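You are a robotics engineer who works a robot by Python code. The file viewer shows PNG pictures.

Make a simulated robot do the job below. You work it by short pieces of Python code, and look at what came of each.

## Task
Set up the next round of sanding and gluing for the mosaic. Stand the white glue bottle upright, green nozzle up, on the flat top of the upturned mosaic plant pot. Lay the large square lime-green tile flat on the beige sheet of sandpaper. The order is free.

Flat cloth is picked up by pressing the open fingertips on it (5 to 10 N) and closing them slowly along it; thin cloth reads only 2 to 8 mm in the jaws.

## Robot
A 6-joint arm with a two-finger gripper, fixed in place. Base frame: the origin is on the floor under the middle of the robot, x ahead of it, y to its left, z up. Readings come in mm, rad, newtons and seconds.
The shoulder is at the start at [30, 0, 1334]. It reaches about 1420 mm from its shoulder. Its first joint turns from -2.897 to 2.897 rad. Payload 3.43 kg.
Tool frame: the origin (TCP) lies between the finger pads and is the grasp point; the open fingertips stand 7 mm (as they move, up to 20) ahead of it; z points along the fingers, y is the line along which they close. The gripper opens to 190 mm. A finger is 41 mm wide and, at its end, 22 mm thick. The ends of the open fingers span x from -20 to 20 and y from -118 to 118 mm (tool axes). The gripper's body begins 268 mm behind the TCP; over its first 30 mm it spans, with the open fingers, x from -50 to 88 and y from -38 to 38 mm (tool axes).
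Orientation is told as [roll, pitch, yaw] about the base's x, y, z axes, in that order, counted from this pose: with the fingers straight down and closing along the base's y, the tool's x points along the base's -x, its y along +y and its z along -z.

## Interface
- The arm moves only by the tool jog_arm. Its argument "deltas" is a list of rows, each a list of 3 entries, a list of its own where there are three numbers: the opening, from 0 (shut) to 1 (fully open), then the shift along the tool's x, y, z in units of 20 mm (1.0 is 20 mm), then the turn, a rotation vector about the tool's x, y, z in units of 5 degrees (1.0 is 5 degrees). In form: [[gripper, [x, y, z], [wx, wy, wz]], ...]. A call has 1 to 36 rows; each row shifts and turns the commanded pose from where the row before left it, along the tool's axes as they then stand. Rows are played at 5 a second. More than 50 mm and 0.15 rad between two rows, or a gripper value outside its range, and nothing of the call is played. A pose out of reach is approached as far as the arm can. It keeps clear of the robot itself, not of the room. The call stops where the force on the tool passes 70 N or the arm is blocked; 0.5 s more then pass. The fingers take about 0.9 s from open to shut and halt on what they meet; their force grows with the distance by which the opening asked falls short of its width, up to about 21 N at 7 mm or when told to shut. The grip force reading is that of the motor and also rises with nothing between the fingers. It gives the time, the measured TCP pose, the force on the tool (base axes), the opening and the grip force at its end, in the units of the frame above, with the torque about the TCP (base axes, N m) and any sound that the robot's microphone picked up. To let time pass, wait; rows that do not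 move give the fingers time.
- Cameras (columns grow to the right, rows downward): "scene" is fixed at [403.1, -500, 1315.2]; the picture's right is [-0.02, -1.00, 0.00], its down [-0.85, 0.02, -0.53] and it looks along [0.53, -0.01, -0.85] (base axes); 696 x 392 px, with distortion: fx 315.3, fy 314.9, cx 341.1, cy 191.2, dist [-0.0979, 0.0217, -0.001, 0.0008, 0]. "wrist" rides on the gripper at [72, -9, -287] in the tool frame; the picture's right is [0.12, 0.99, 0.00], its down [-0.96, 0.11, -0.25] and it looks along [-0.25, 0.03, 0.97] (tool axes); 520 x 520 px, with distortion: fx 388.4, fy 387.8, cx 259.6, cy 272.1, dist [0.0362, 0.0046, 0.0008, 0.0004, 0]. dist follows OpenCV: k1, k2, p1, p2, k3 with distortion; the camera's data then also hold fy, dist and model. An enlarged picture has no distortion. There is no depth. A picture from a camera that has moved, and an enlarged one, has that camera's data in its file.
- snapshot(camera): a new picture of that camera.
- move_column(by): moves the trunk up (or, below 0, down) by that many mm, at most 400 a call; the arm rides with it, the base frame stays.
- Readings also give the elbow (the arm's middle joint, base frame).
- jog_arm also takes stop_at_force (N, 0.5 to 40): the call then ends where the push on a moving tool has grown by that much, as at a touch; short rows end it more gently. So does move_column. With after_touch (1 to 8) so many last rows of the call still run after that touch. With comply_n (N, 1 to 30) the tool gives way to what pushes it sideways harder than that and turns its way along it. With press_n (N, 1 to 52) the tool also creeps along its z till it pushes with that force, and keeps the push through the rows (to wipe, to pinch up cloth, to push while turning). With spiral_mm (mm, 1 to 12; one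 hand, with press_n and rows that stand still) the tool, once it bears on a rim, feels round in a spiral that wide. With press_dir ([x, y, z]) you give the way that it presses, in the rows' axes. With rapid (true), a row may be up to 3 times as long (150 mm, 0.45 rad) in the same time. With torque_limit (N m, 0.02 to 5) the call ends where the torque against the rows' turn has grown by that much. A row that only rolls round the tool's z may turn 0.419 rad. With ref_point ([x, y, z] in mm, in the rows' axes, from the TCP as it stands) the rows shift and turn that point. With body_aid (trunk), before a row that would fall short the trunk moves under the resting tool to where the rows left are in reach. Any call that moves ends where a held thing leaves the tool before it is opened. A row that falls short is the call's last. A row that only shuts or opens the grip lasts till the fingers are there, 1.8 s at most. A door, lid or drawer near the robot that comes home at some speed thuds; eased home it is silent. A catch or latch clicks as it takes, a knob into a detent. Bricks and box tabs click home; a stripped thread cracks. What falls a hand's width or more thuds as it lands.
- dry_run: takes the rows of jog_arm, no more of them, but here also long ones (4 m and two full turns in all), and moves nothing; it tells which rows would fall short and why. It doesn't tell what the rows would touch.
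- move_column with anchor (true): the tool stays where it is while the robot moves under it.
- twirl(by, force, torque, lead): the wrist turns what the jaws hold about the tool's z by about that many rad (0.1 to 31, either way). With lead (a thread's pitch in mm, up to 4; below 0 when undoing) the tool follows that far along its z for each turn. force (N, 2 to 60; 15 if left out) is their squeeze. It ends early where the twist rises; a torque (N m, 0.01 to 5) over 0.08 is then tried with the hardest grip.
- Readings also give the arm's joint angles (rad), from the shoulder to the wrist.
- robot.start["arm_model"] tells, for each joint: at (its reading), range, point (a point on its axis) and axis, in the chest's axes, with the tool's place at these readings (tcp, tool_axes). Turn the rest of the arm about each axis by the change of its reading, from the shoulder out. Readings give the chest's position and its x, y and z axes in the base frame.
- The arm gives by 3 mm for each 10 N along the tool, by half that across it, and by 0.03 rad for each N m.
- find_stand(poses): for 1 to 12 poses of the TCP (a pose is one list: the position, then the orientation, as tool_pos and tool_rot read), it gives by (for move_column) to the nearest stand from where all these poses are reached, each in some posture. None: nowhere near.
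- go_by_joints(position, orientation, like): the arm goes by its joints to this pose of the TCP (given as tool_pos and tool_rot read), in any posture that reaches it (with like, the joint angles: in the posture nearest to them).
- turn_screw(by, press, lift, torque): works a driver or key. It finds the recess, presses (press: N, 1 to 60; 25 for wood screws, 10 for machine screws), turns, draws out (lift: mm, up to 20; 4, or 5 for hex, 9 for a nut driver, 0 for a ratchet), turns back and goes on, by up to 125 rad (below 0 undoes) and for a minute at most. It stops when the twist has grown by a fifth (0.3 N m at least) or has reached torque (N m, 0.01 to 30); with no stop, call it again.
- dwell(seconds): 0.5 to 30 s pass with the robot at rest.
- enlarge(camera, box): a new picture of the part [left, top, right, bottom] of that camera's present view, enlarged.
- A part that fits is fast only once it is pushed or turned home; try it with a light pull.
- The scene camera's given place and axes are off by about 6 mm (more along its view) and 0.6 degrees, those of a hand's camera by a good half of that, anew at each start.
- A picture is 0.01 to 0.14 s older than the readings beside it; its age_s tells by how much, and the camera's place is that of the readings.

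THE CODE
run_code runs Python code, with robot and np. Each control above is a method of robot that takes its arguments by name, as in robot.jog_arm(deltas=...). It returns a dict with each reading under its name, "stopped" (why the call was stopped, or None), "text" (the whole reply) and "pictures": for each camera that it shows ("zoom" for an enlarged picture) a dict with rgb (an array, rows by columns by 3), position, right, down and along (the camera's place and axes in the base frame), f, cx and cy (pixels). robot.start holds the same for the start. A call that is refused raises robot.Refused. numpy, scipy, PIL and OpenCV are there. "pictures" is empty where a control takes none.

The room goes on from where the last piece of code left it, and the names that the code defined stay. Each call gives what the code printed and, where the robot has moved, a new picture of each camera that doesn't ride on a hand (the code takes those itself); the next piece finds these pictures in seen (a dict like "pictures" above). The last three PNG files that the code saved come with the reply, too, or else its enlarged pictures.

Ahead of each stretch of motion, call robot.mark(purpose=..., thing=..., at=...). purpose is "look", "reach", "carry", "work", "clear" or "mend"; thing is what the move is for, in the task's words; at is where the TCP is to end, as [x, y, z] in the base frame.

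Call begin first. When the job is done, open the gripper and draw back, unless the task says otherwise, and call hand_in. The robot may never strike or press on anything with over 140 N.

Request:
begin()

```text
The code runs in /workdir/runs/start0.
t: 0.0
tool_pos: [543.3, -593.1, 1078.2]
tool_rot: [0.001, 0.001, 0.002]
ft_force: [0.9, 0.2, -0.6]
wrist_torque: [0.01, -0.01, 0.01]
opening: 190.2
grasp_force: 0.0
joint angles: [0.859, 0.74, 0.0, 1.496, 0.0, 0.906, -0.859]
elbow: [302.5, -317.7, 1728.4]
trunk travel left (down, up): [-311.0, 129.0]
chest position: [0.6, 0.1, 1333.6]
chest axes: [[1.0, 0.0005, -0.0007], [-0.0005, 1.0, 0.0001], [0.0007, -0.0001, 1.0]]
at 0 s; pictures: scene
```

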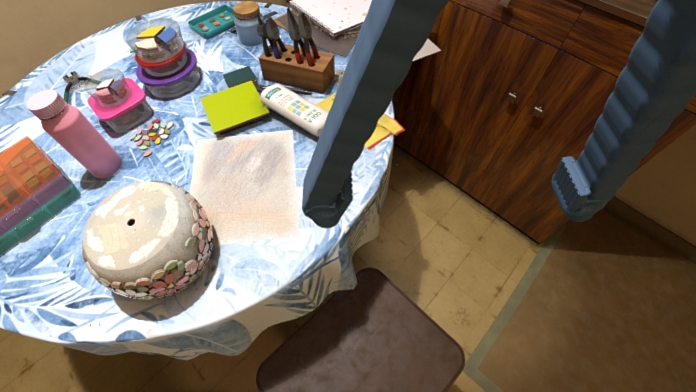

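```python
from PIL import Image
import cv2, json
print(robot.start.keys())
print(robot.start['arm_model'])
print(robot.start['text'])
s=robot.snapshot(camera='scene'); w=robot.snapshot(camera='wrist')
S0=s['pictures']['scene']; W0=w['pictures']['wrist']
for p in (S0,W0): print({k:v for k,v in p.items() if k!='rgb'})
Image.fromarray(W0['rgb']).resize((1040,1040),Image.LANCZOS).save('w0.png')
e=robot.enlarge(camera='scene',box=[180,40,420,180]); E0=e['pictures']['zoom']
print({k:v for k,v in E0.items() if k!='rgb'},E0['rgb'].shape)
Image.fromarray(E0['rgb']).save('e0.png')
e=robot.enlarge(camera='scene',box=[60,120,320,320]); E1=e['pictures']['zoom']
Image.fromarray(E1['rgb']).save('e1.png')
```

```text
dict_keys(['stopped', 'text', 't', 'tool_pos', 'tool_rot', 'ft_force', 'wrist_torque', 'opening', 'grasp_force', 'joint angles', 'elbow', 'trunk travel left (down, up)', 'chest position', 'chest axes', 'pictures', 'arm_model'])
{'at': [0.85888, 0.74019, 0.0, 1.49575, 0.0, 0.90565, -0.8594], 'range': [[-2.86234, 2.86234], [-1.46608, 2.05949], [0.0, 0.0], [0.03491, 2.56563], [-2.86234, 2.86234], [-2.00713, 2.00713], [-3.00197, 3.00197]], 'point': [[29.2, 0.1, -176.5], [29.1, 0.1, 1.5], [104.3, -87.2, 127.8], [301.6, -316.1, 392.3], [390.5, -419.1, 342.8], [540.9, -593.3, 162.5], [541.0, -593.3, 92.5]], 'axis': [[0.0007, -0.0001, -1.0], [0.7571, 0.6533, 0.0005], [0.0, 0.0, 0.0], [0.7571, 0.6533, 0.0005], [0.5144, -0.5958, -0.6168], [0.7571, 0.6533, 0.0004], [0.0007, -0.0001, -1.0]], 'slides': [False, False, False, False, False, False, False], 'tcp': [541.2, -593.3, -252.5], 'tool_axes': [[-1.0, -0.0006, -0.0007], [-0.0006, 1.0, -0.0001], [0.0007, -0.0001, -1.0]]}
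t: 0.0
tool_pos: [543.3, -593.1, 1078.2]
tool_rot: [0.001, 0.001, 0.002]
ft_force: [0.9, 0.2, -0.6]
wrist_torque: [0.01, -0.01, 0.01]
opening: 190.2
grasp_force: 0.0
joint angles: [0.859, 0.74, 0.0, 1.496, 0.0, 0.906, -0.859]
elbow: [302.5, -317.7, 1728.4]
trunk travel left (down, up): [-311.0, 129.0]
chest position: [0.6, 0.1, 1333.6]
chest axes: [[1.0, 0.0005, -0.0007], [-0.0005, 1.0, 0.0001], [0.0007, -0.0001, 1.0]]
{'position': array([ 403.1, -500. , 1315.2]), 'right': array([-0.0245, -0.9997,  0.    ]), 'down': array([-0.8457,  0.0207, -0.5333]), 'along': array([ 0.5332, -0.013 , -0.8459]), 'f': 315.3, 'cx': 341.1, 'cy': 191.2, 'fy': 314.9, 'dist': array([-0.0979,  0.0217, -0.001 ,  0.0008,  0.    ]), 'model': 'radial', 'age_s': 0.04}
{'position': array([ 470.1, -600.2, 1365.8]), 'right': array([-0.1192,  0.9929, -0.    ]), 'down': array([0.9621, 0.1155, 0.2472]), 'along': array([ 0.2454,  0.0295, -0.969 ]), 'f': 388.4, 'cx': 259.6, 'cy': 272.1, 'fy': 387.8, 'dist': array([0.0362, 0.0046, 0.0008, 0.0004, 0.    ]), 'model': 'radial', 'age_s': 0.054}
{'position': array([ 403.1, -500. , 1315.2]), 'right': array([-0.0245, -0.9997,  0.    ]), 'down': array([-0.8457,  0.0207, -0.5333]), 'along': array([ 0.5332, -0.013 , -0.8459]), 'f': 833.5, 'cx': 464.4, 'cy': 419.2, 'age_s': 0.04} (390, 696, 3)
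at 0 s; pictures: w0.png, e0.png, e1.png
```

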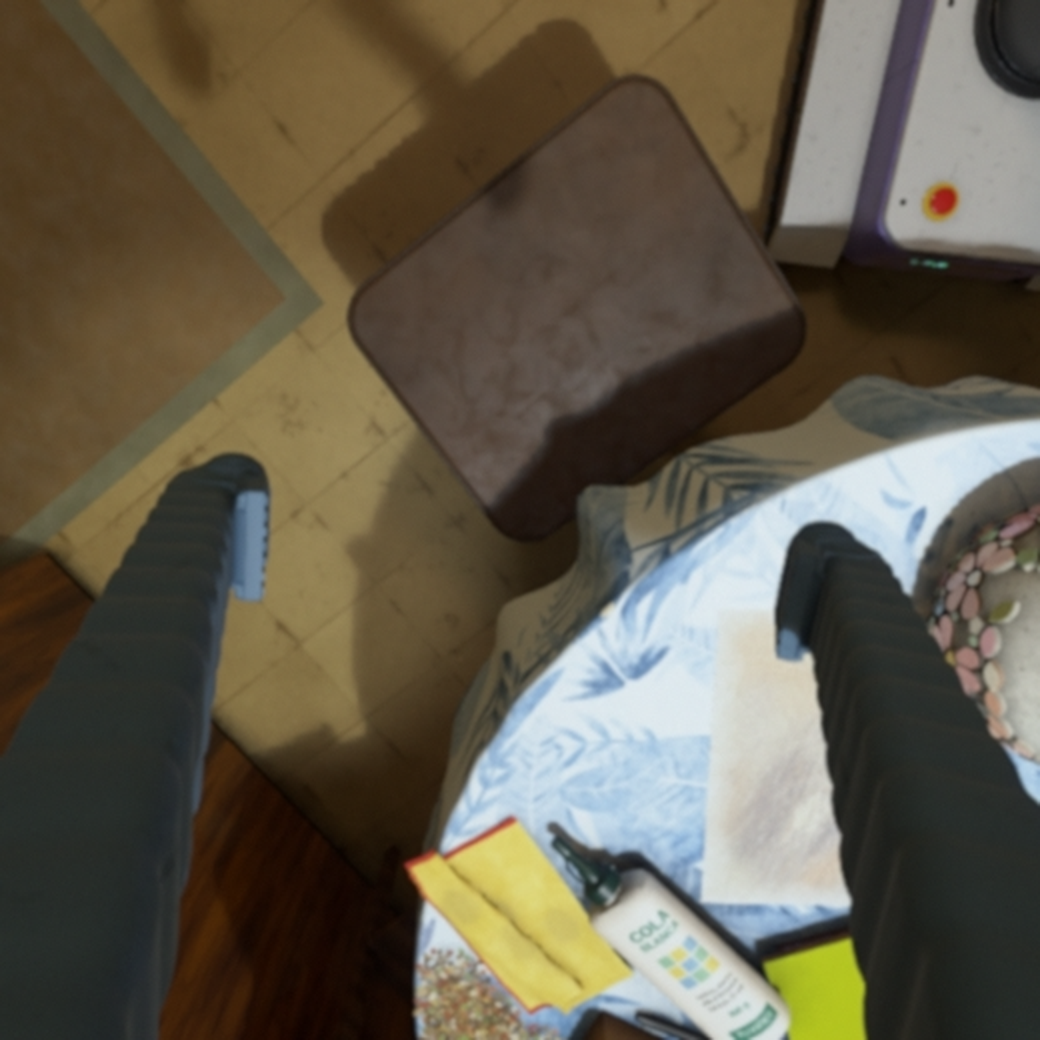

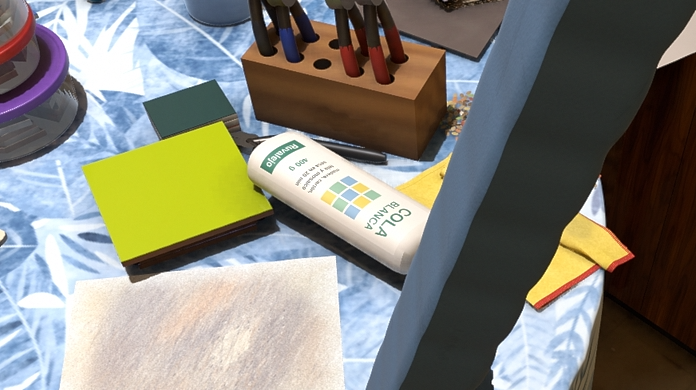

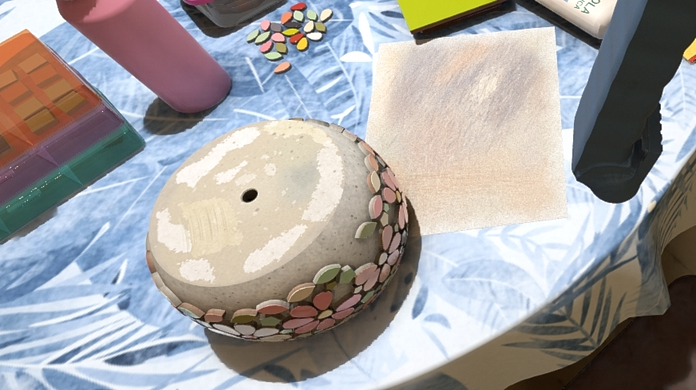

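```python
def enl(cam,box,name=None,sc=None):
    E=robot.enlarge(camera=cam,box=box)['pictures']['zoom']
    if name:
        im=Image.fromarray(E['rgb'])
        if sc: im=im.resize((int(im.width*sc),int(im.height*sc)),Image.LANCZOS)
        im.save(name)
    print(name,{k:v for k,v in E.items() if k!='rgb'},E['rgb'].shape)
    return E
E2=enl('scene',[190,60,330,145],'e2.png',2)
E3=enl('wrist',[260,380,450,520],'e3.png',2)
E4=enl('wrist',[340,220,520,470],'e4.png',2)
```

```text
e2.png {'position': array([ 403.1, -500. , 1315.2]), 'right': array([-0.0245, -0.9997,  0.    ]), 'down': array([-0.8457,  0.0207, -0.5333]), 'along': array([ 0.5332, -0.013 , -0.8459]), 'f': 1362.1, 'cx': 711.7, 'cy': 589.4, 'age_s': 0.04} (390, 696, 3)
e3.png {'position': array([ 470.1, -600.2, 1365.8]), 'right': array([-0.1192,  0.9929, -0.    ]), 'down': array([0.9621, 0.1155, 0.2472]), 'along': array([ 0.2454,  0.0295, -0.969 ]), 'f': 1076.2, 'cx': -1.0, 'cy': -223.6, 'age_s': 0.054} (520, 520, 3)
e4.png {'position': array([ 470.1, -600.2, 1365.8]), 'right': array([-0.1192,  0.9929, -0.    ]), 'down': array([0.9621, 0.1155, 0.2472]), 'along': array([ 0.2454,  0.0295, -0.969 ]), 'f': 814.8, 'cx': -43.0, 'cy': 109.2, 'age_s': 0.054} (520, 520, 3)
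at 0 s; pictures: e2.png, e3.png, e4.png
```

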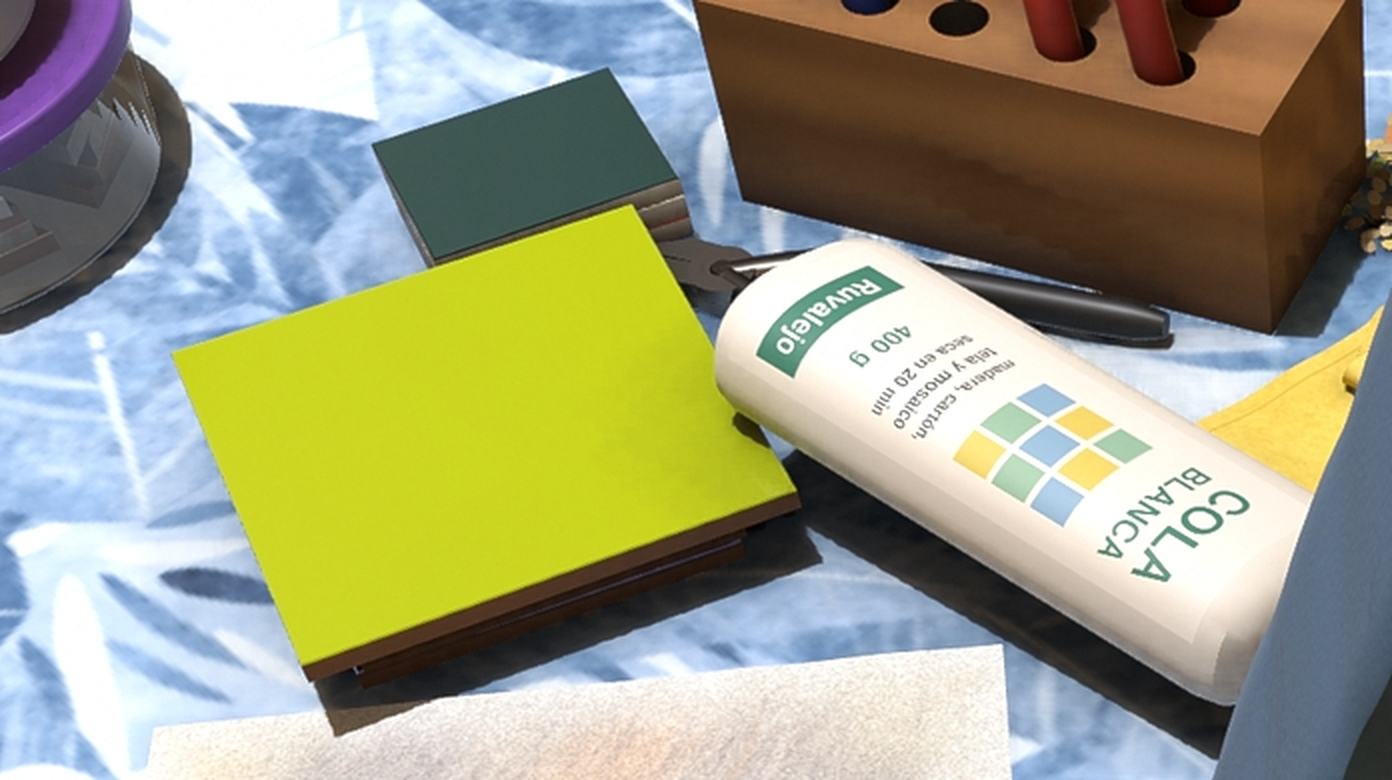

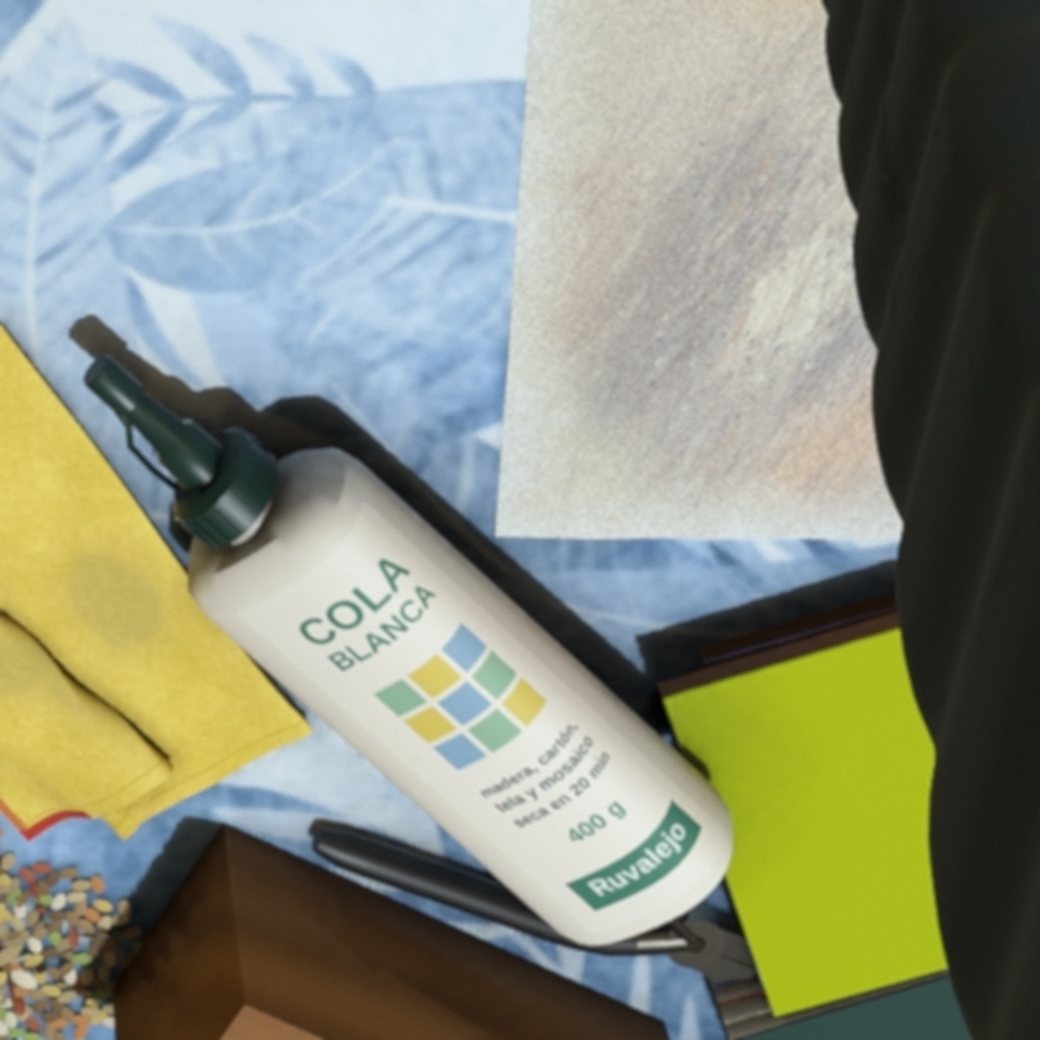

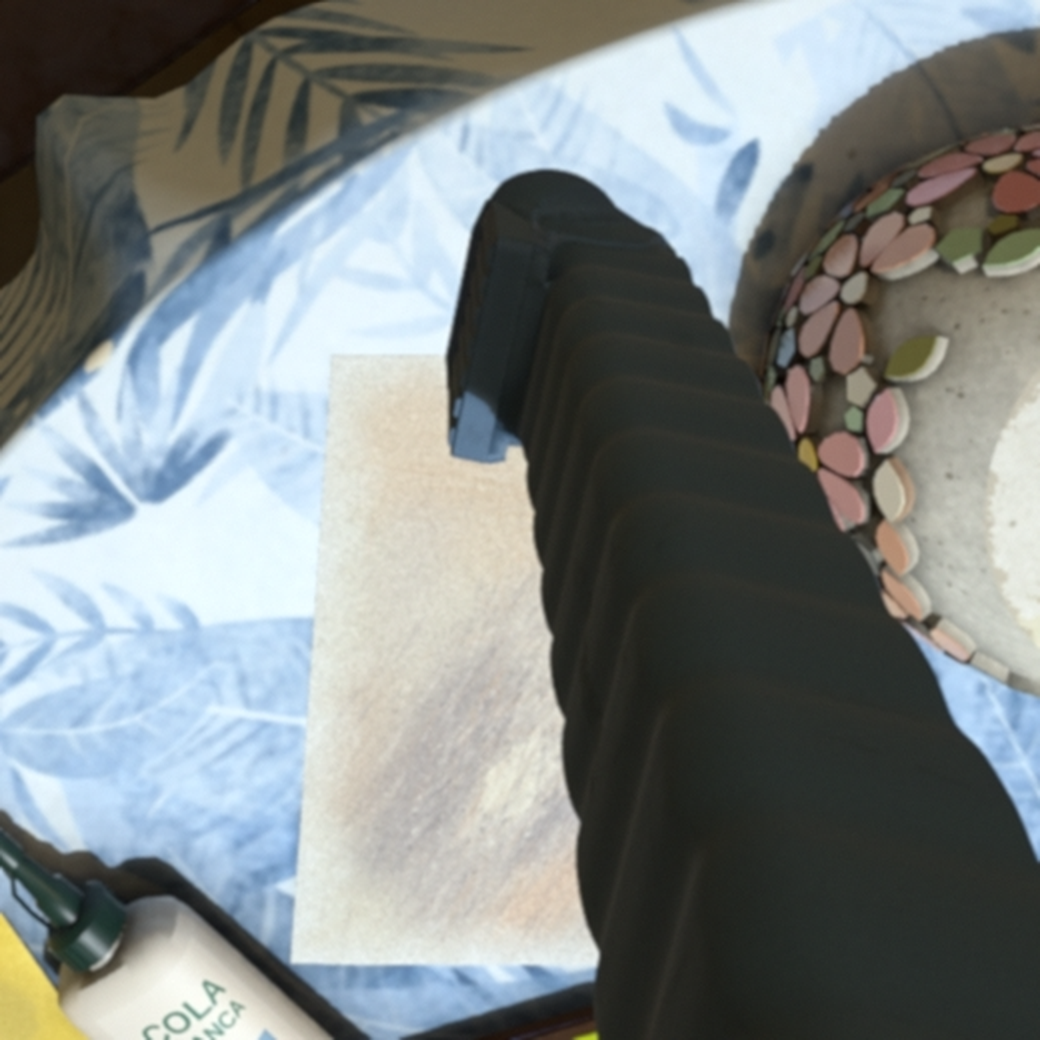

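```python
def ray(P,u,v,sc=1):
    u=(u+0.5)/sc-0.5; v=(v+0.5)/sc-0.5
    f=P['f']; fy=P.get('fy',f)
    if 'dist' in P:
        K=np.array([[f,0,P['cx']],[0,fy,P['cy']],[0,0,1]])
        x,y=cv2.undistortPoints(np.array([[[u,v]]],float),K,np.array(P['dist']))[0,0]
    else: x=(u-P['cx'])/f; y=(v-P['cy'])/fy
    d=x*np.array(P['right'])+y*np.array(P['down'])+np.array(P['along'])
    return np.array(P['position'],float),d/np.linalg.norm(d)
def tri(*rs):
    A=np.zeros((3,3));b=np.zeros(3)
    for o,d in rs:
        M=np.eye(3)-np.outer(d,d);A+=M;b+=M@o
    p=np.linalg.solve(A,b)
    return p,[round(float(np.linalg.norm(np.cross(p-o,d))),1) for o,d in rs]
def onz(r,z):
    o,d=r; return o+d*(z-o[2])/d[2]
np.set_printoptions(precision=3,suppress=True,linewidth=150)
m={'sand far R':((1002,645),(497,536)),'tile near R':((796,490),(663,696)),'tile far R':((632,205),(775,1016)),
'lab1':((1063,526),(465,624)),'lab2':((1152,449),(374,693)),'lab3':((1045,383),(457,770)),'lab4':((953,459),(547,709)),
'ru1':((796,377),(677,801)),'ru2':((905,286),(567,884)),'ru3':((871,265),(593,911)),'ru4':((756,354),(701,827)),'block':((1260,135),(246,1005)),'blockb':((1272,332),(224,826))}
for k,(a,b) in m.items(): print(k,*tri(ray(E2,*a,2),ray(E3,*b,2)))
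print('sand near R',*tri(ray(E1,567,217),ray(E4,331,354,2)))
print('leaf',*tri(ray(E1,366,231),ray(E4,915,358,2)))
```

```text
sand far R [ 893.073 -401.106  806.112] [6.4, 6.4]
tile near R [ 925.177 -350.468  828.689] [5.7, 5.7]
tile far R [1033.025 -295.585  832.134] [6.2, 6.2]
lab1 [ 886.119 -422.204  853.454] [6.4, 6.4]
lab2 [ 915.39  -442.359  849.754] [6.1, 6.1]
lab3 [ 935.761 -415.591  852.964] [6.0, 6.0]
lab4 [ 913.463 -393.483  850.371] [6.9, 6.9]
ru1 [ 930.364 -355.898  861.485] [6.5, 6.5]
ru2 [ 966.123 -379.474  858.219] [6.0, 6.0]
ru3 [ 975.34  -369.983  857.434] [6.0, 6.0]
ru4 [ 944.741 -343.808  855.57 ] [5.8, 5.8]
block [1000.193 -469.467  875.799] [6.3, 6.3]
blockb [1001.474 -469.239  812.448] [6.7, 6.7]
sand near R [ 643.165 -427.454  793.975] [5.5, 5.5]
leaf [ 597.848 -269.041  874.539] [5.4, 5.4]
at 0 s; pictures: none, as the robot has not moved
```

```python
E5=enl('scene',[520,130,660,230],'e5.png',2)
E6=enl('wrist',[60,210,160,320],'e6.png',2)
E7=enl('scene',[70,170,230,310],'e7.png',2)
```

```text
e5.png {'position': array([ 403.1, -500. , 1315.2]), 'right': array([-0.025, -1.   ,  0.   ]), 'down': array([-0.846,  0.021, -0.533]), 'along': array([ 0.533, -0.013, -0.846]), 'f': 1119.9, 'cx': -599.2, 'cy': 237.0, 'age_s': 0.04} (390, 696, 3)
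e6.png {'position': array([ 470.1, -600.2, 1365.8]), 'right': array([-0.119,  0.993, -0.   ]), 'down': array([0.962, 0.116, 0.247]), 'along': array([ 0.245,  0.029, -0.969]), 'f': 1839.1, 'cx': 963.4, 'cy': 293.6, 'age_s': 0.054} (520, 520, 3)
e7.png {'position': array([ 403.1, -500. , 1315.2]), 'right': array([-0.025, -1.   ,  0.   ]), 'down': array([-0.846,  0.021, -0.533]), 'along': array([ 0.533, -0.013, -0.846]), 'f': 806.4, 'cx': 869.3, 'cy': 57.4, 'age_s': 0.04} (390, 696, 3)
at 0 s; pictures: e5.png, e6.png, e7.png
```

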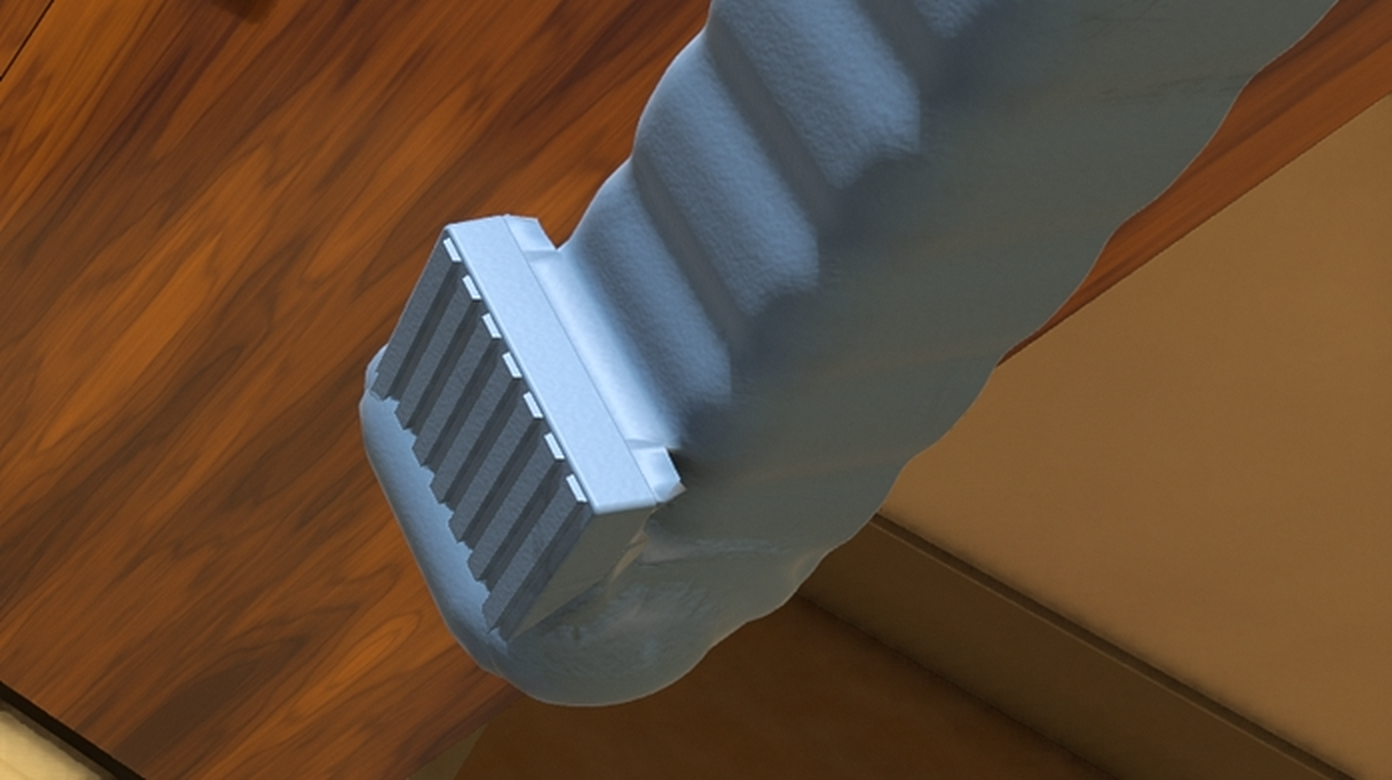

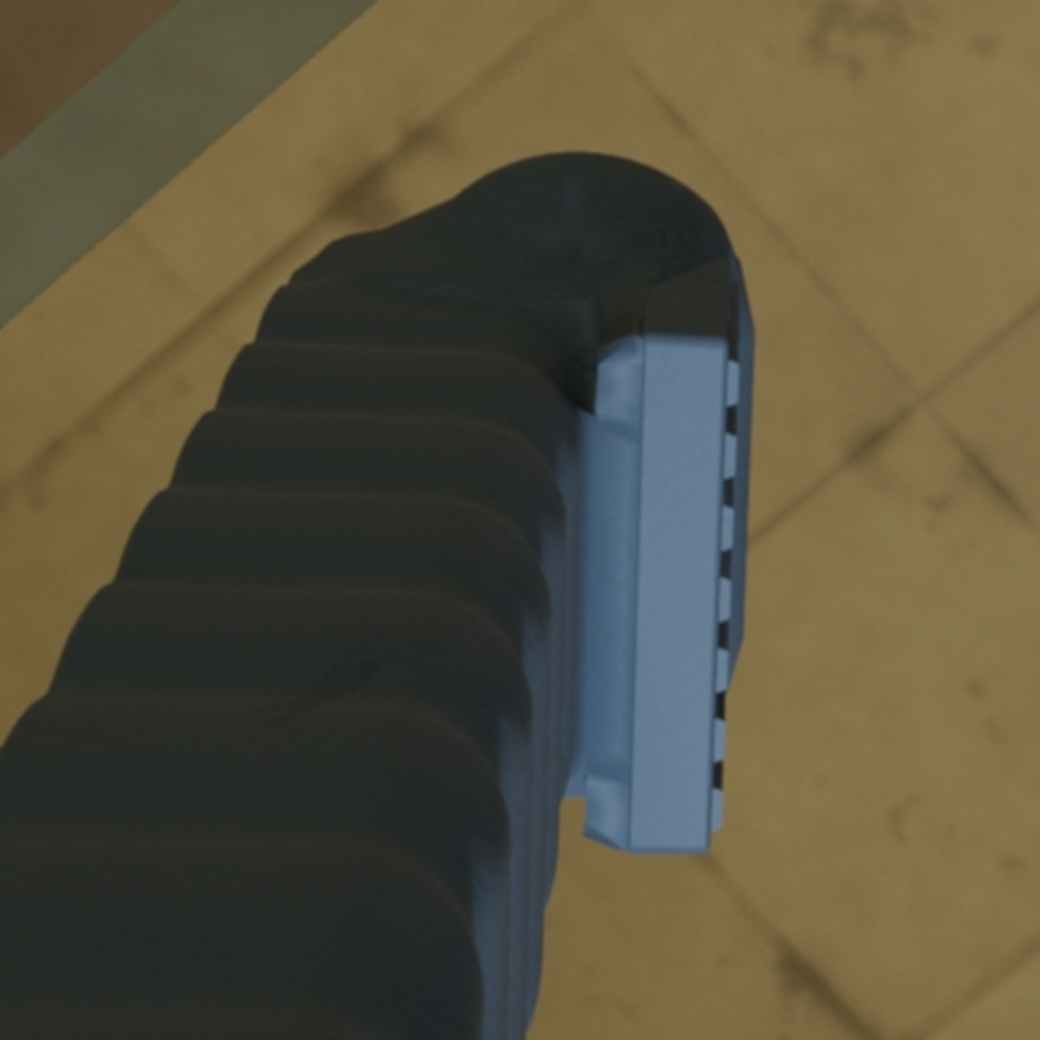

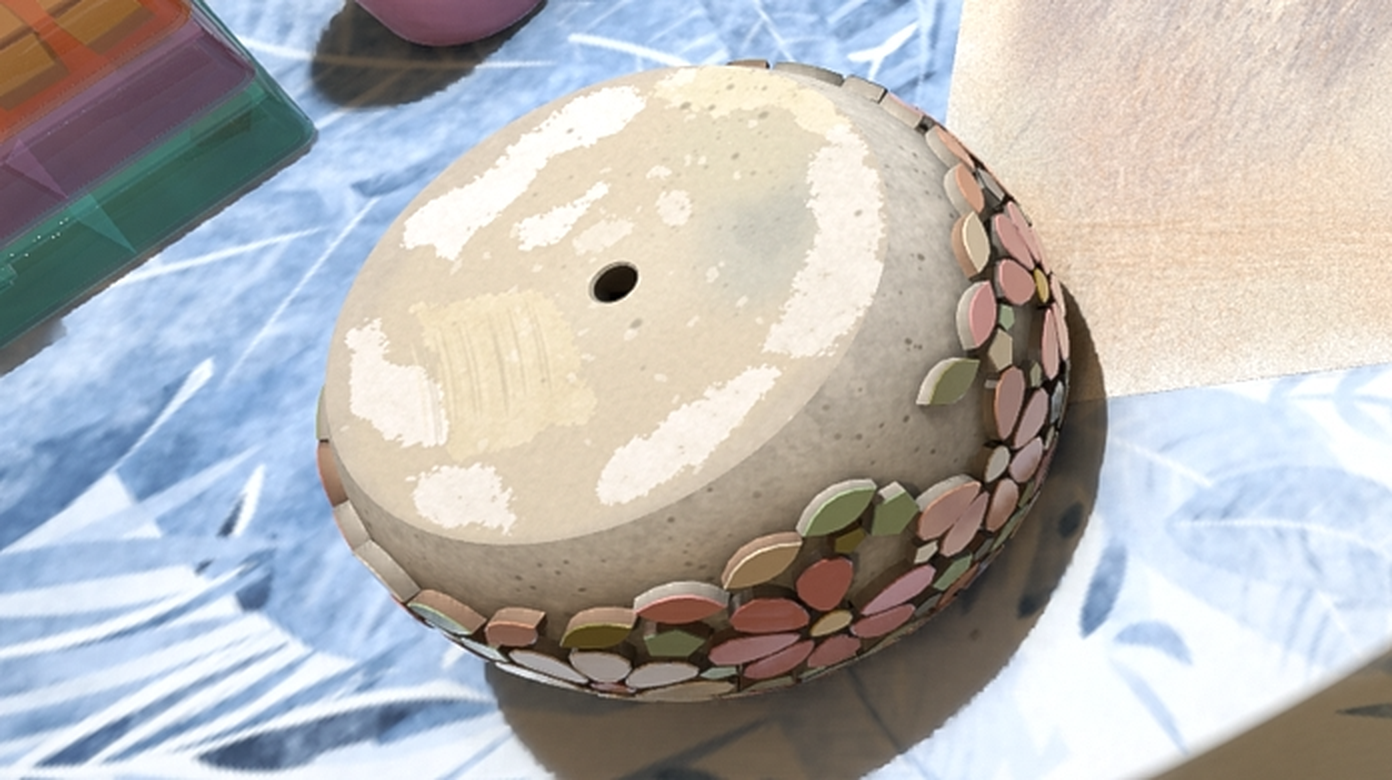

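```python
from scipy.spatial.transform import Rotation as Rot, Slerp
from scipy.optimize import least_squares
R0=np.diag([-1.,1,-1])
def Rof(rpy): return Rot.from_euler('xyz',rpy).as_matrix()@R0
def rpyof(R): return Rot.from_matrix(R@R0.T).as_euler('xyz')
def unit(v): v=np.array(v,float); return v/np.linalg.norm(v)
AM=robot.start['arm_model']; CP=np.array(robot.start['chest position']); CA=np.array(robot.start['chest axes']).T
def fk(q):
    R=np.eye(3);t=np.zeros(3);pts=[]
    for i in range(7):
        a=np.array(AM['axis'][i]);p=np.array(AM['point'][i])
        pts.append(CA@(R@p+t)+CP)
        Ri=Rot.from_rotvec(a*(q[i]-AM['at'][i])).as_matrix()
        t=t+R@(p-Ri@p);R=R@Ri
    return CA@(R@np.array(AM['tcp'])+t)+CP, CA@R@np.array(AM['tool_axes']).T, np.array(pts)
def ik(p,R,q0):
    idx=[0,1,3,4,5,6]
    def f(x):
        q=np.zeros(7);q[idx]=x;pp,RR,_=fk(q)
        return np.r_[(pp-p)/300,Rot.from_matrix(RR@R.T).as_rotvec()]
    r=least_squares(f,np.array(q0)[idx]);q=np.zeros(7);q[idx]=r.x
    return q,r.cost
up=np.array([0,0,1.])
def Rgrasp(a,n,th):
    th=np.radians(th); z=-n*np.cos(th)-a*np.sin(th); x=a*np.cos(th)-n*np.sin(th)
    return np.c_[x,np.cross(z,x),z]
for zt in (760,780,800):
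    print(zt,'pot',onz(ray(E7,614,282,2),zt+110),'lab',onz(ray(E2,1053,447,2),zt+50),'pink base',onz(ray(S0,104,165),zt),'pinktop',onz(ray(S0,42,100),zt+200))
a=unit([-0.6,-0.8,0]); q0=robot.start['joint angles']
for th in (20,30,40):
    Rg=Rgrasp(a,up,th); pg=np.array([920,-410,810.])
    qg,c=ik(pg,Rg,q0); print(th,'pick',qg,c)
    for az in (75,90,110,130,150,230,270):
        h=np.array([np.cos(np.radians(az)),np.sin(np.radians(az)),0])
        Rp=Rgrasp(up,h,th); pp=np.array([620,-170,980.])
        sl=Slerp([0,1],Rot.from_matrix([Rg,Rp])); q=qg; qs=[]
        for s in np.linspace(0,1,15):
            q,c=ik(pg+(pp-pg)*s+up*120*np.sin(np.pi*s),sl(s).as_matrix(),q); qs.append(q)
        print('  ',az,q,round(c,5),'turn',np.degrees(Rot.from_matrix(Rp@Rg.T).magnitude()).round(),'min q6',np.abs(np.array(qs)[:,5]).min().round(2))
```

```text
760 pot [ 631.811 -160.778  870.   ] lab [ 952.402 -415.473  810.   ] pink base [838.33   42.643 760.   ] pinktop [835.939  34.435 960.   ]
780 pot [ 621.537 -176.017  890.   ] lab [ 930.656 -418.819  830.   ] pink base [822.652  23.096 780.   ] pinktop [811.567   4.343 980.   ]
800 pot [ 611.262 -191.256  910.   ] lab [ 908.91  -422.166  850.   ] pink base [806.974   3.548 800.   ] pinktop [ 787.196  -25.749 1000.   ]
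20 pick [ 0.577  1.405  0.     0.711  0.407  1.039 -1.715] 8.855735492617743e-27
   75 [-0.29   1.171  0.     1.648 -0.947  1.402 -0.277] 0.0 turn 92.0 min q6 0.82
   90 [-0.356  1.12   0.     1.899 -1.176  1.267 -0.121] 0.0 turn 96.0 min q6 0.71
   110 [-0.405  1.101  0.     2.217 -1.579  1.217  0.188] 0.0 turn 103.0 min q6 0.54
   130 [-0.361  1.172  0.     2.502 -2.032  1.433  0.505] 0.0 turn 113.0 min q6 0.34
   150 [-0.098  1.34   0.     2.71  -2.504  1.973  0.523] 0.0 turn 124.0 min q6 0.16
   230 [ 0.944  1.104  0.     2.027  1.321  1.224 -6.272] 0.0 turn 178.0 min q6 0.45
   270 [0.76  1.256 0.    1.351 0.751 1.606 0.379] 0.0 turn 154.0 min q6 1.04
30 pick [ 0.645  1.445  0.     0.691  0.599  1.089 -1.879] 2.9282591251976705e-23
   75 [-0.253  1.055  0.     1.741 -0.923  1.239 -0.317] 0.0 turn 92.0 min q6 0.75
   90 [-0.31   1.002  0.     1.973 -1.176  1.105 -0.177] 0.0 turn 96.0 min q6 0.64
   110 [-0.344  0.971  0.     2.273 -1.635  1.051  0.118] 0.0 turn 103.0 min q6 0.45
   130 [-0.284  1.013  0.     2.546 -2.151  1.249  0.402] 0.0 turn 113.0 min q6 0.24
   150 [-0.034  1.134  0.     2.747  0.481 -1.696 -2.774] 0.0 turn 124.0 min q6 0.04
   230 [ 0.892  0.983  0.     2.093  1.341  1.061 -6.21 ] 0.0 turn 178.0 min q6 0.67
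   270 [0.732 1.135 0.    1.473 0.709 1.434 0.392] 0.0 turn 154.0 min q6 1.09
40 pick [ 0.707  1.524  0.     0.604  0.762  1.191 -1.993] 6.488258140556574e-30
   75 [-0.2    0.947  0.     1.824 -0.894  1.075 -0.377] 0.0 turn 92.0 min q6 0.71
   90 [-0.245  0.894  0.     2.032 -1.165  0.942 -0.26 ] 0.0 turn 96.0 min q6 0.58
   110 [-0.26   0.851  0.     2.302 -1.668  0.874  0.014] 0.0 turn 103.0 min q6 0.38
   130 [-0.187  0.858  0.     2.545 -2.239  1.019  0.269] 0.0 turn 113.0 min q6 0.18
   150 [ 0.036  0.916  0.     2.72   0.38  -1.323 -2.91 ] 0.0 turn 124.0 min q6 0.08
   230 [ 0.82   0.872  0.     2.139  1.344  0.895 -6.117] 0.0 turn 178.0 min q6 0.88
   270 [0.691 1.021 0.    1.59  0.669 1.259 0.423] 0.0 turn 154.0 min q6 1.1
at 0 s; pictures: none, as the robot has not moved
```

```python
def hires(cam,k=3):
    P=robot.snapshot(camera=cam)['pictures'][cam]; H,Wd=P['rgb'].shape[:2]
    f=P['f']*k; mx=int(Wd*k*0.06); my=int(H*k*0.06)
    cx=P['cx']*k+mx; cy=P['cy']*k+my; sz=(Wd*k+2*mx,H*k+2*my)
    acc=np.zeros((sz[1],sz[0],3));wt=np.zeros((sz[1],sz[0]))
    for u in np.linspace(0,Wd-Wd/k,k+1):
        for v in np.linspace(0,H-H/k,k+1):
            E=robot.enlarge(camera=cam,box=[int(u),int(v),int(u+Wd/k),int(v+H/k)])['pictures']['zoom']
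            s=f/E['f'];M=np.array([[s,0,cx-s*E['cx']],[0,s,cy-s*E['cy']]])
            h,w=E['rgb'].shape[:2]
            ww=np.outer(np.minimum(np.arange(h),np.arange(h)[::-1]),np.minimum(np.arange(w),np.arange(w)[::-1])).astype(np.float32)
            w2=cv2.warpAffine(ww,M,sz); acc+=cv2.warpAffine(E['rgb'],M,sz,flags=cv2.INTER_CUBIC,borderMode=cv2.BORDER_REPLICATE)*w2[...,None]; wt+=w2
    out={k_:P[k_] for k_ in('position','right','down','along')}
    out.update(f=f,cx=cx,cy=cy,rgb=(acc/np.maximum(wt,1e-6)[...,None]).clip(0,255).astype(np.uint8),cam=cam,tp=np.array(last['tool_pos']),tR=Rof(last['tool_rot']),opening=last['opening'])
    return out
last=robot.start
V={}
V['w0']=hires('wrist'); V['s0']=hires('scene',4)
cmd={'p':np.array(last['tool_pos'],float),'R':Rof(last['tool_rot']),'g':1.0}
def rows_of(poses,st=None):
    st=st or cmd; p,R=st['p'],st['R']; rows=[]
    for pp,RR,g in poses:
        rows.append([float(g),(R.T@(pp-p)/20).tolist(),(Rot.from_matrix(R.T@RR).as_rotvec()/np.radians(5)).tolist()]); p,R=pp,RR
    return rows
def ease(n): t=np.arange(1,n+1)/n; return t*t*(3-2*t)
def bez(ctrl,s):
    c=[np.array(x,float) for x in ctrl]
    while len(c)>1: c=[(1-s)*a+s*b for a,b in zip(c[:-1],c[1:])]
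    return c[0]
def path(p1,R1=None,g1=None,n=10,via=()):
    R1=cmd['R'] if R1 is None else R1; g1=cmd['g'] if g1 is None else g1
    sl=Slerp([0,1],Rot.from_matrix([cmd['R'],R1]))
    return [(bez([cmd['p'],*via,p1],s),sl(s).as_matrix(),cmd['g']+(g1-cmd['g'])*s) for s in ease(n)]
def play(poses,**kw):
    global last
    last=robot.jog_arm(deltas=rows_of(poses),**kw)
    cmd.update(p=poses[-1][0],R=poses[-1][1],g=poses[-1][2])
    if last['stopped']: cmd.update(p=np.array(last['tool_pos'],float),R=Rof(last['tool_rot']))
    print(last['text']); print('cmd',cmd['p'],rpyof(cmd['R']))
    return last
Rg=Rgrasp(a,up,30); pg=np.array([925,-412,810.]); pre=pg-Rg[:,2]*170
P=path(pre,Rg,115/190,n=16,via=[pg-Rg[:,2]*300])
print(robot.dry_run(deltas=rows_of(P))['text'])
robot.mark(purpose='reach',thing='white glue bottle',at=pre.tolist())
play(P)
V['w1']=hires('wrist'); V['s1']=hires('scene',4)
Image.fromarray(V['w1']['rgb']).save('w1.png'); Image.fromarray(V['s1']['rgb']).save('s1.png')
```

```text
every row is in reach
t: 4.4
tool_pos: [871.4, -481.0, 958.7]
tool_rot: [0.002, -0.523, 0.925]
ft_force: [0.4, 0.8, 0.3]
wrist_torque: [-0.02, -0.01, 0.02]
opening: 115.4
grasp_force: 0.0
joint angles: [0.735, 1.267, 0.0, 0.742, 0.555, 1.239, -1.874]
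elbow: [444.9, -370.1, 1463.2]
joints allow a turn about the tool's z of: [4.887, -1.047]
trunk travel left (down, up): [-311.0, 129.0]
chest position: [0.8, 0.1, 1333.6]
chest axes: [[1.0, 0.0003, -0.0008], [-0.0003, 1.0, 0.0001], [0.0008, -0.0001, 1.0]]
cmd [ 874.    -480.     957.224] [-0.    -0.524  0.927]
at 4 s; pictures: scene, w1.png
```

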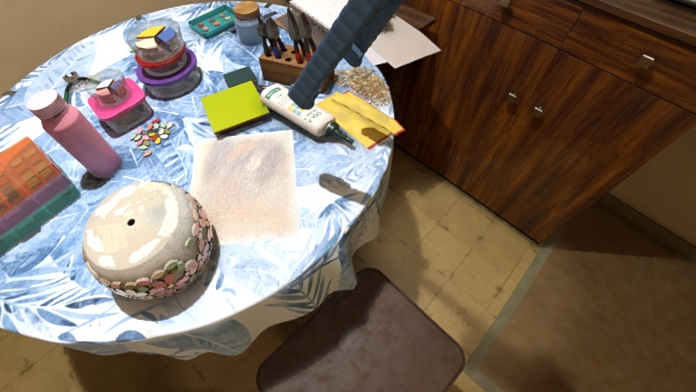

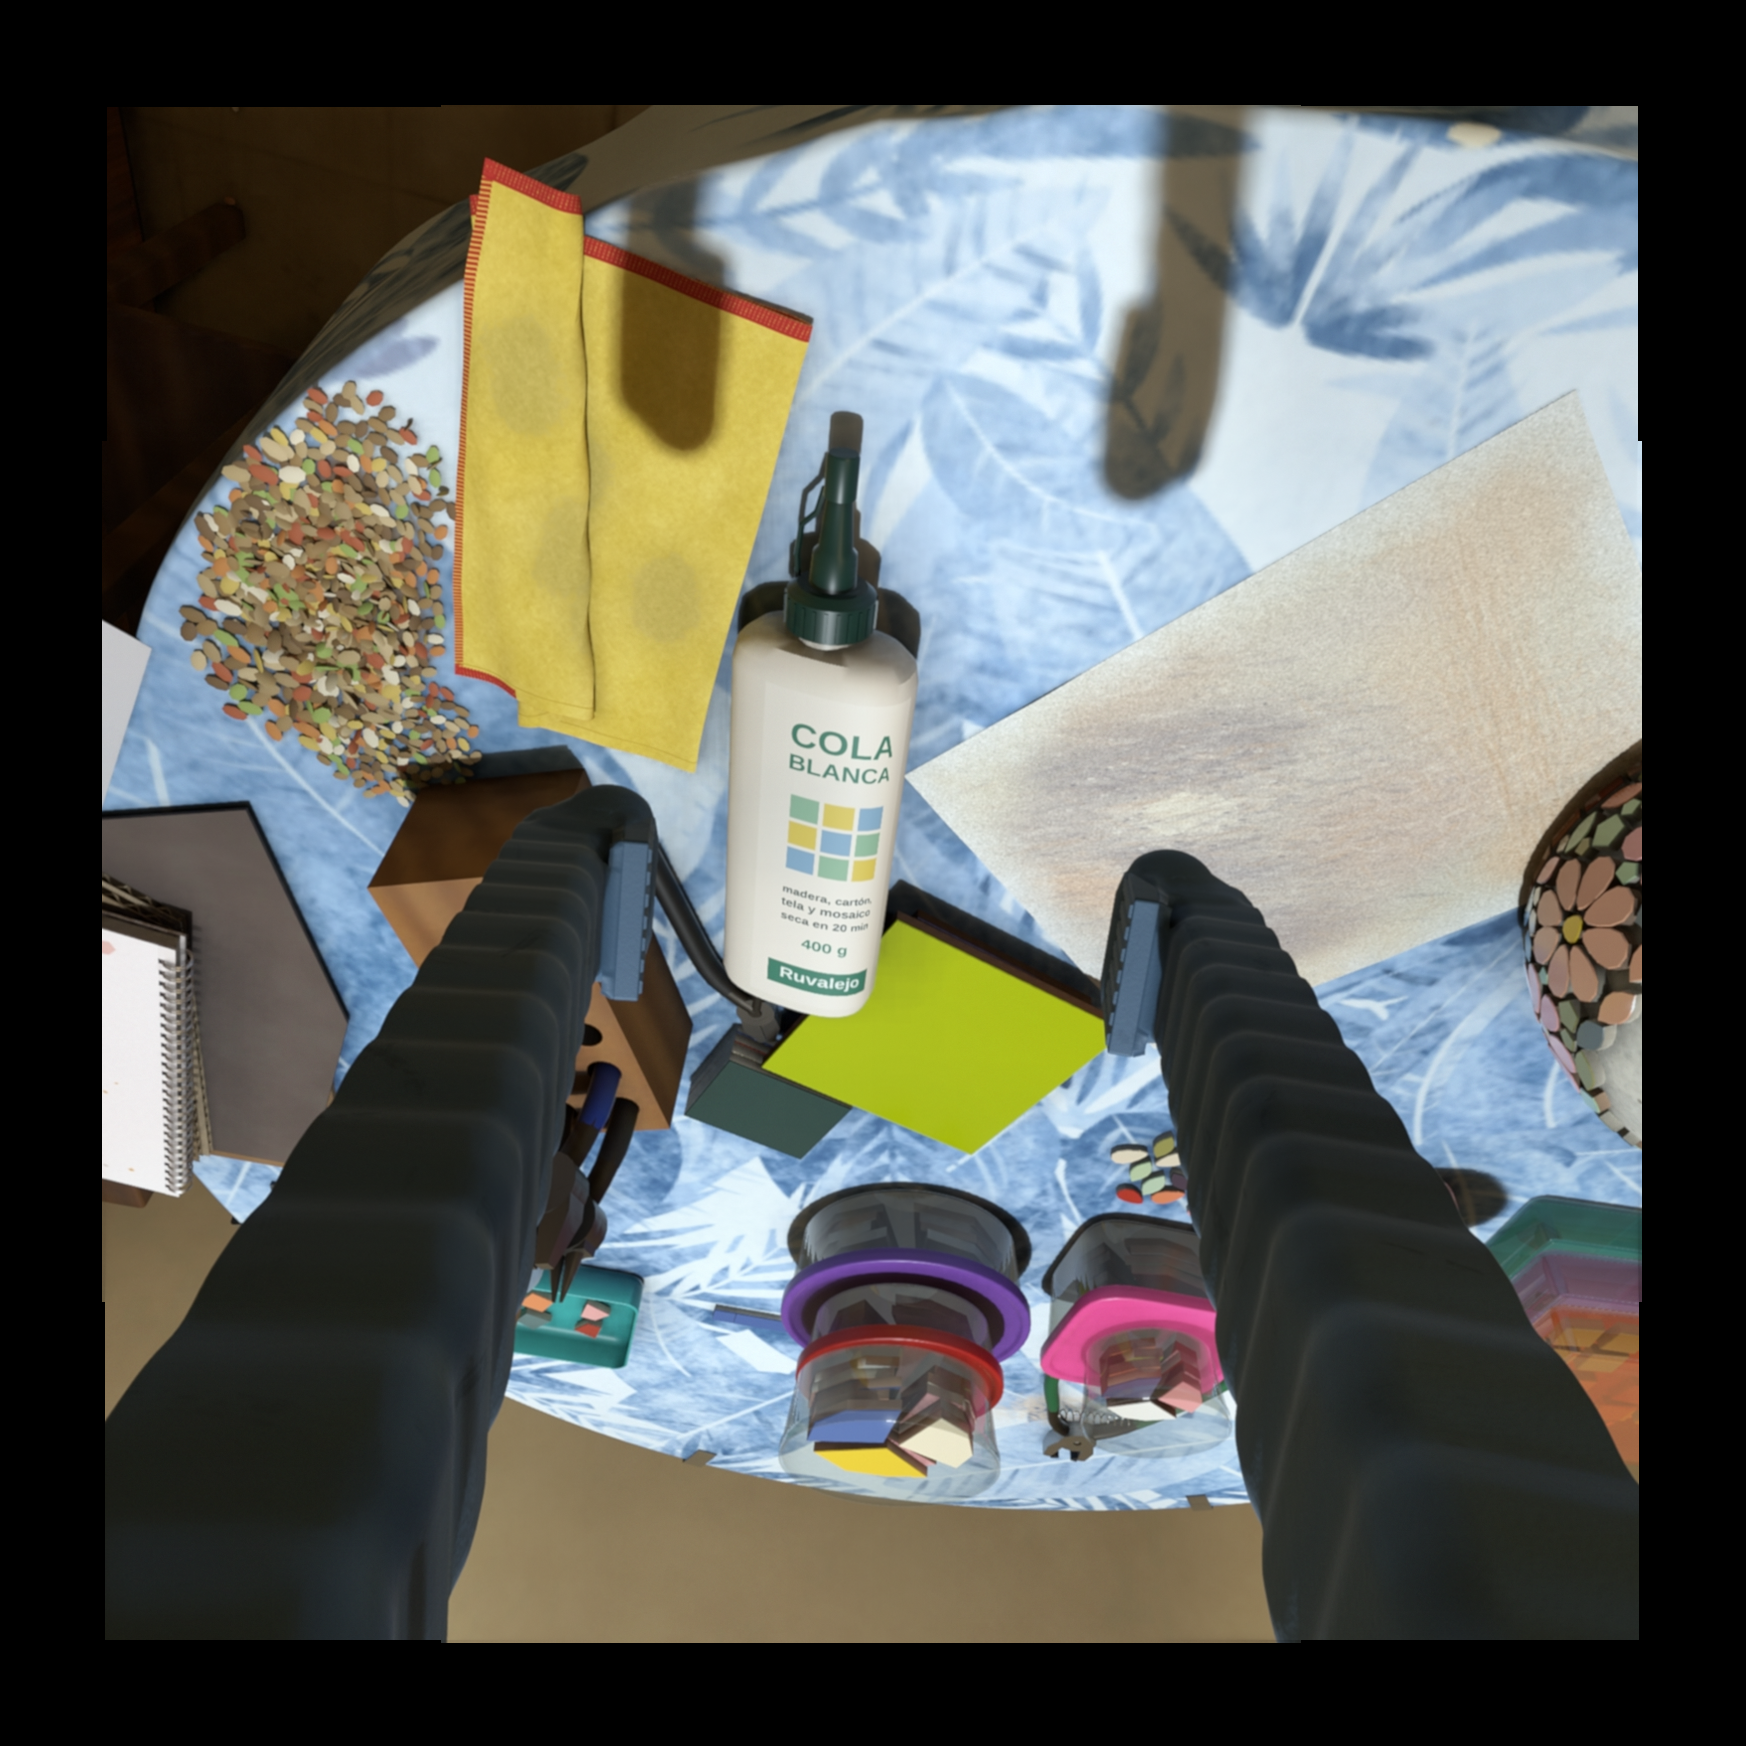

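```python
def axes(P):
    M=np.c_[P['right'],P['down'],P['along']]; u,_,vt=np.linalg.svd(M); return u@vt
def proj(P,X):
    c=(np.asarray(X,float)-P['position'])@axes(P)
    return np.stack([P['cx']+P['f']*c[...,0]/c[...,2],P['cy']+P['f']*c[...,1]/c[...,2]],-1)
def ortho(P,z,xr=(450,1300),yr=(-700,200),res=0.6):
    xs=np.arange(xr[1],xr[0],-res);ys=np.arange(yr[1],yr[0],-res)
    Y,X=np.meshgrid(ys,xs);G=np.stack([X,Y,np.full_like(X,z)],-1)
    uv=proj(P,G).astype(np.float32)
    return cv2.remap(P['rgb'],uv[...,0],uv[...,1],cv2.INTER_LINEAR),(lambda u,v:np.array([xr[1]-v*res,yr[1]-u*res,z]))
print('sand corner',tri(ray(E3,497,536,2),ray(V['w1'],905,775)),tri(ray(E2,1002,645,2),ray(V['w1'],905,775)))
sift=cv2.SIFT_create(contrastThreshold=0.015)
def feats(P,z):
    im,f=ortho(P,z);g=cv2.cvtColor(im,cv2.COLOR_RGB2GRAY);g=cv2.createCLAHE(2,(12,12)).apply(g)
    k,d=sift.detectAndCompute(g,None);X=np.array([f(*q.pt) for q in k]);return X,proj(P,X),d
def match(A,B,maxd=45):
    mm=cv2.BFMatcher().knnMatch(A[2],B[2],k=2)
    return [(A[1][x.queryIdx],B[1][x.trainIdx]) for x,y in mm if x.distance<0.72*y.distance and np.linalg.norm(A[0][x.queryIdx]-B[0][x.trainIdx])<maxd]
F={k:feats(V[k],780) for k in('w0','w1','s1')}
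M={}
for i,j in(('w0','w1'),('w0','s1'),('w1','s1')):
    M[i,j]=match(F[i],F[j]); T=[tri(ray(V[i],*x),ray(V[j],*y)) for x,y in M[i,j]]
    print(i,j,len(T),np.percentile([t[0][2] for t in T],[10,25,50,75,90]),np.median([t[1][0] for t in T]))
```

```text
sand corner (array([ 927.103, -384.544,  765.522]), [3.8, 3.8]) (array([ 917.932, -397.67 ,  775.475]), [2.8, 2.8])
w0 w1 1664 [765.786 766.709 767.498 768.77  775.335] 3.5
w0 s1 1434 [795.326 799.184 802.393 812.672 834.353] 6.0
w1 s1 2461 [769.605 770.944 772.564 777.769 786.313] 2.7
at 4 s; pictures: none, as the robot has not moved
```

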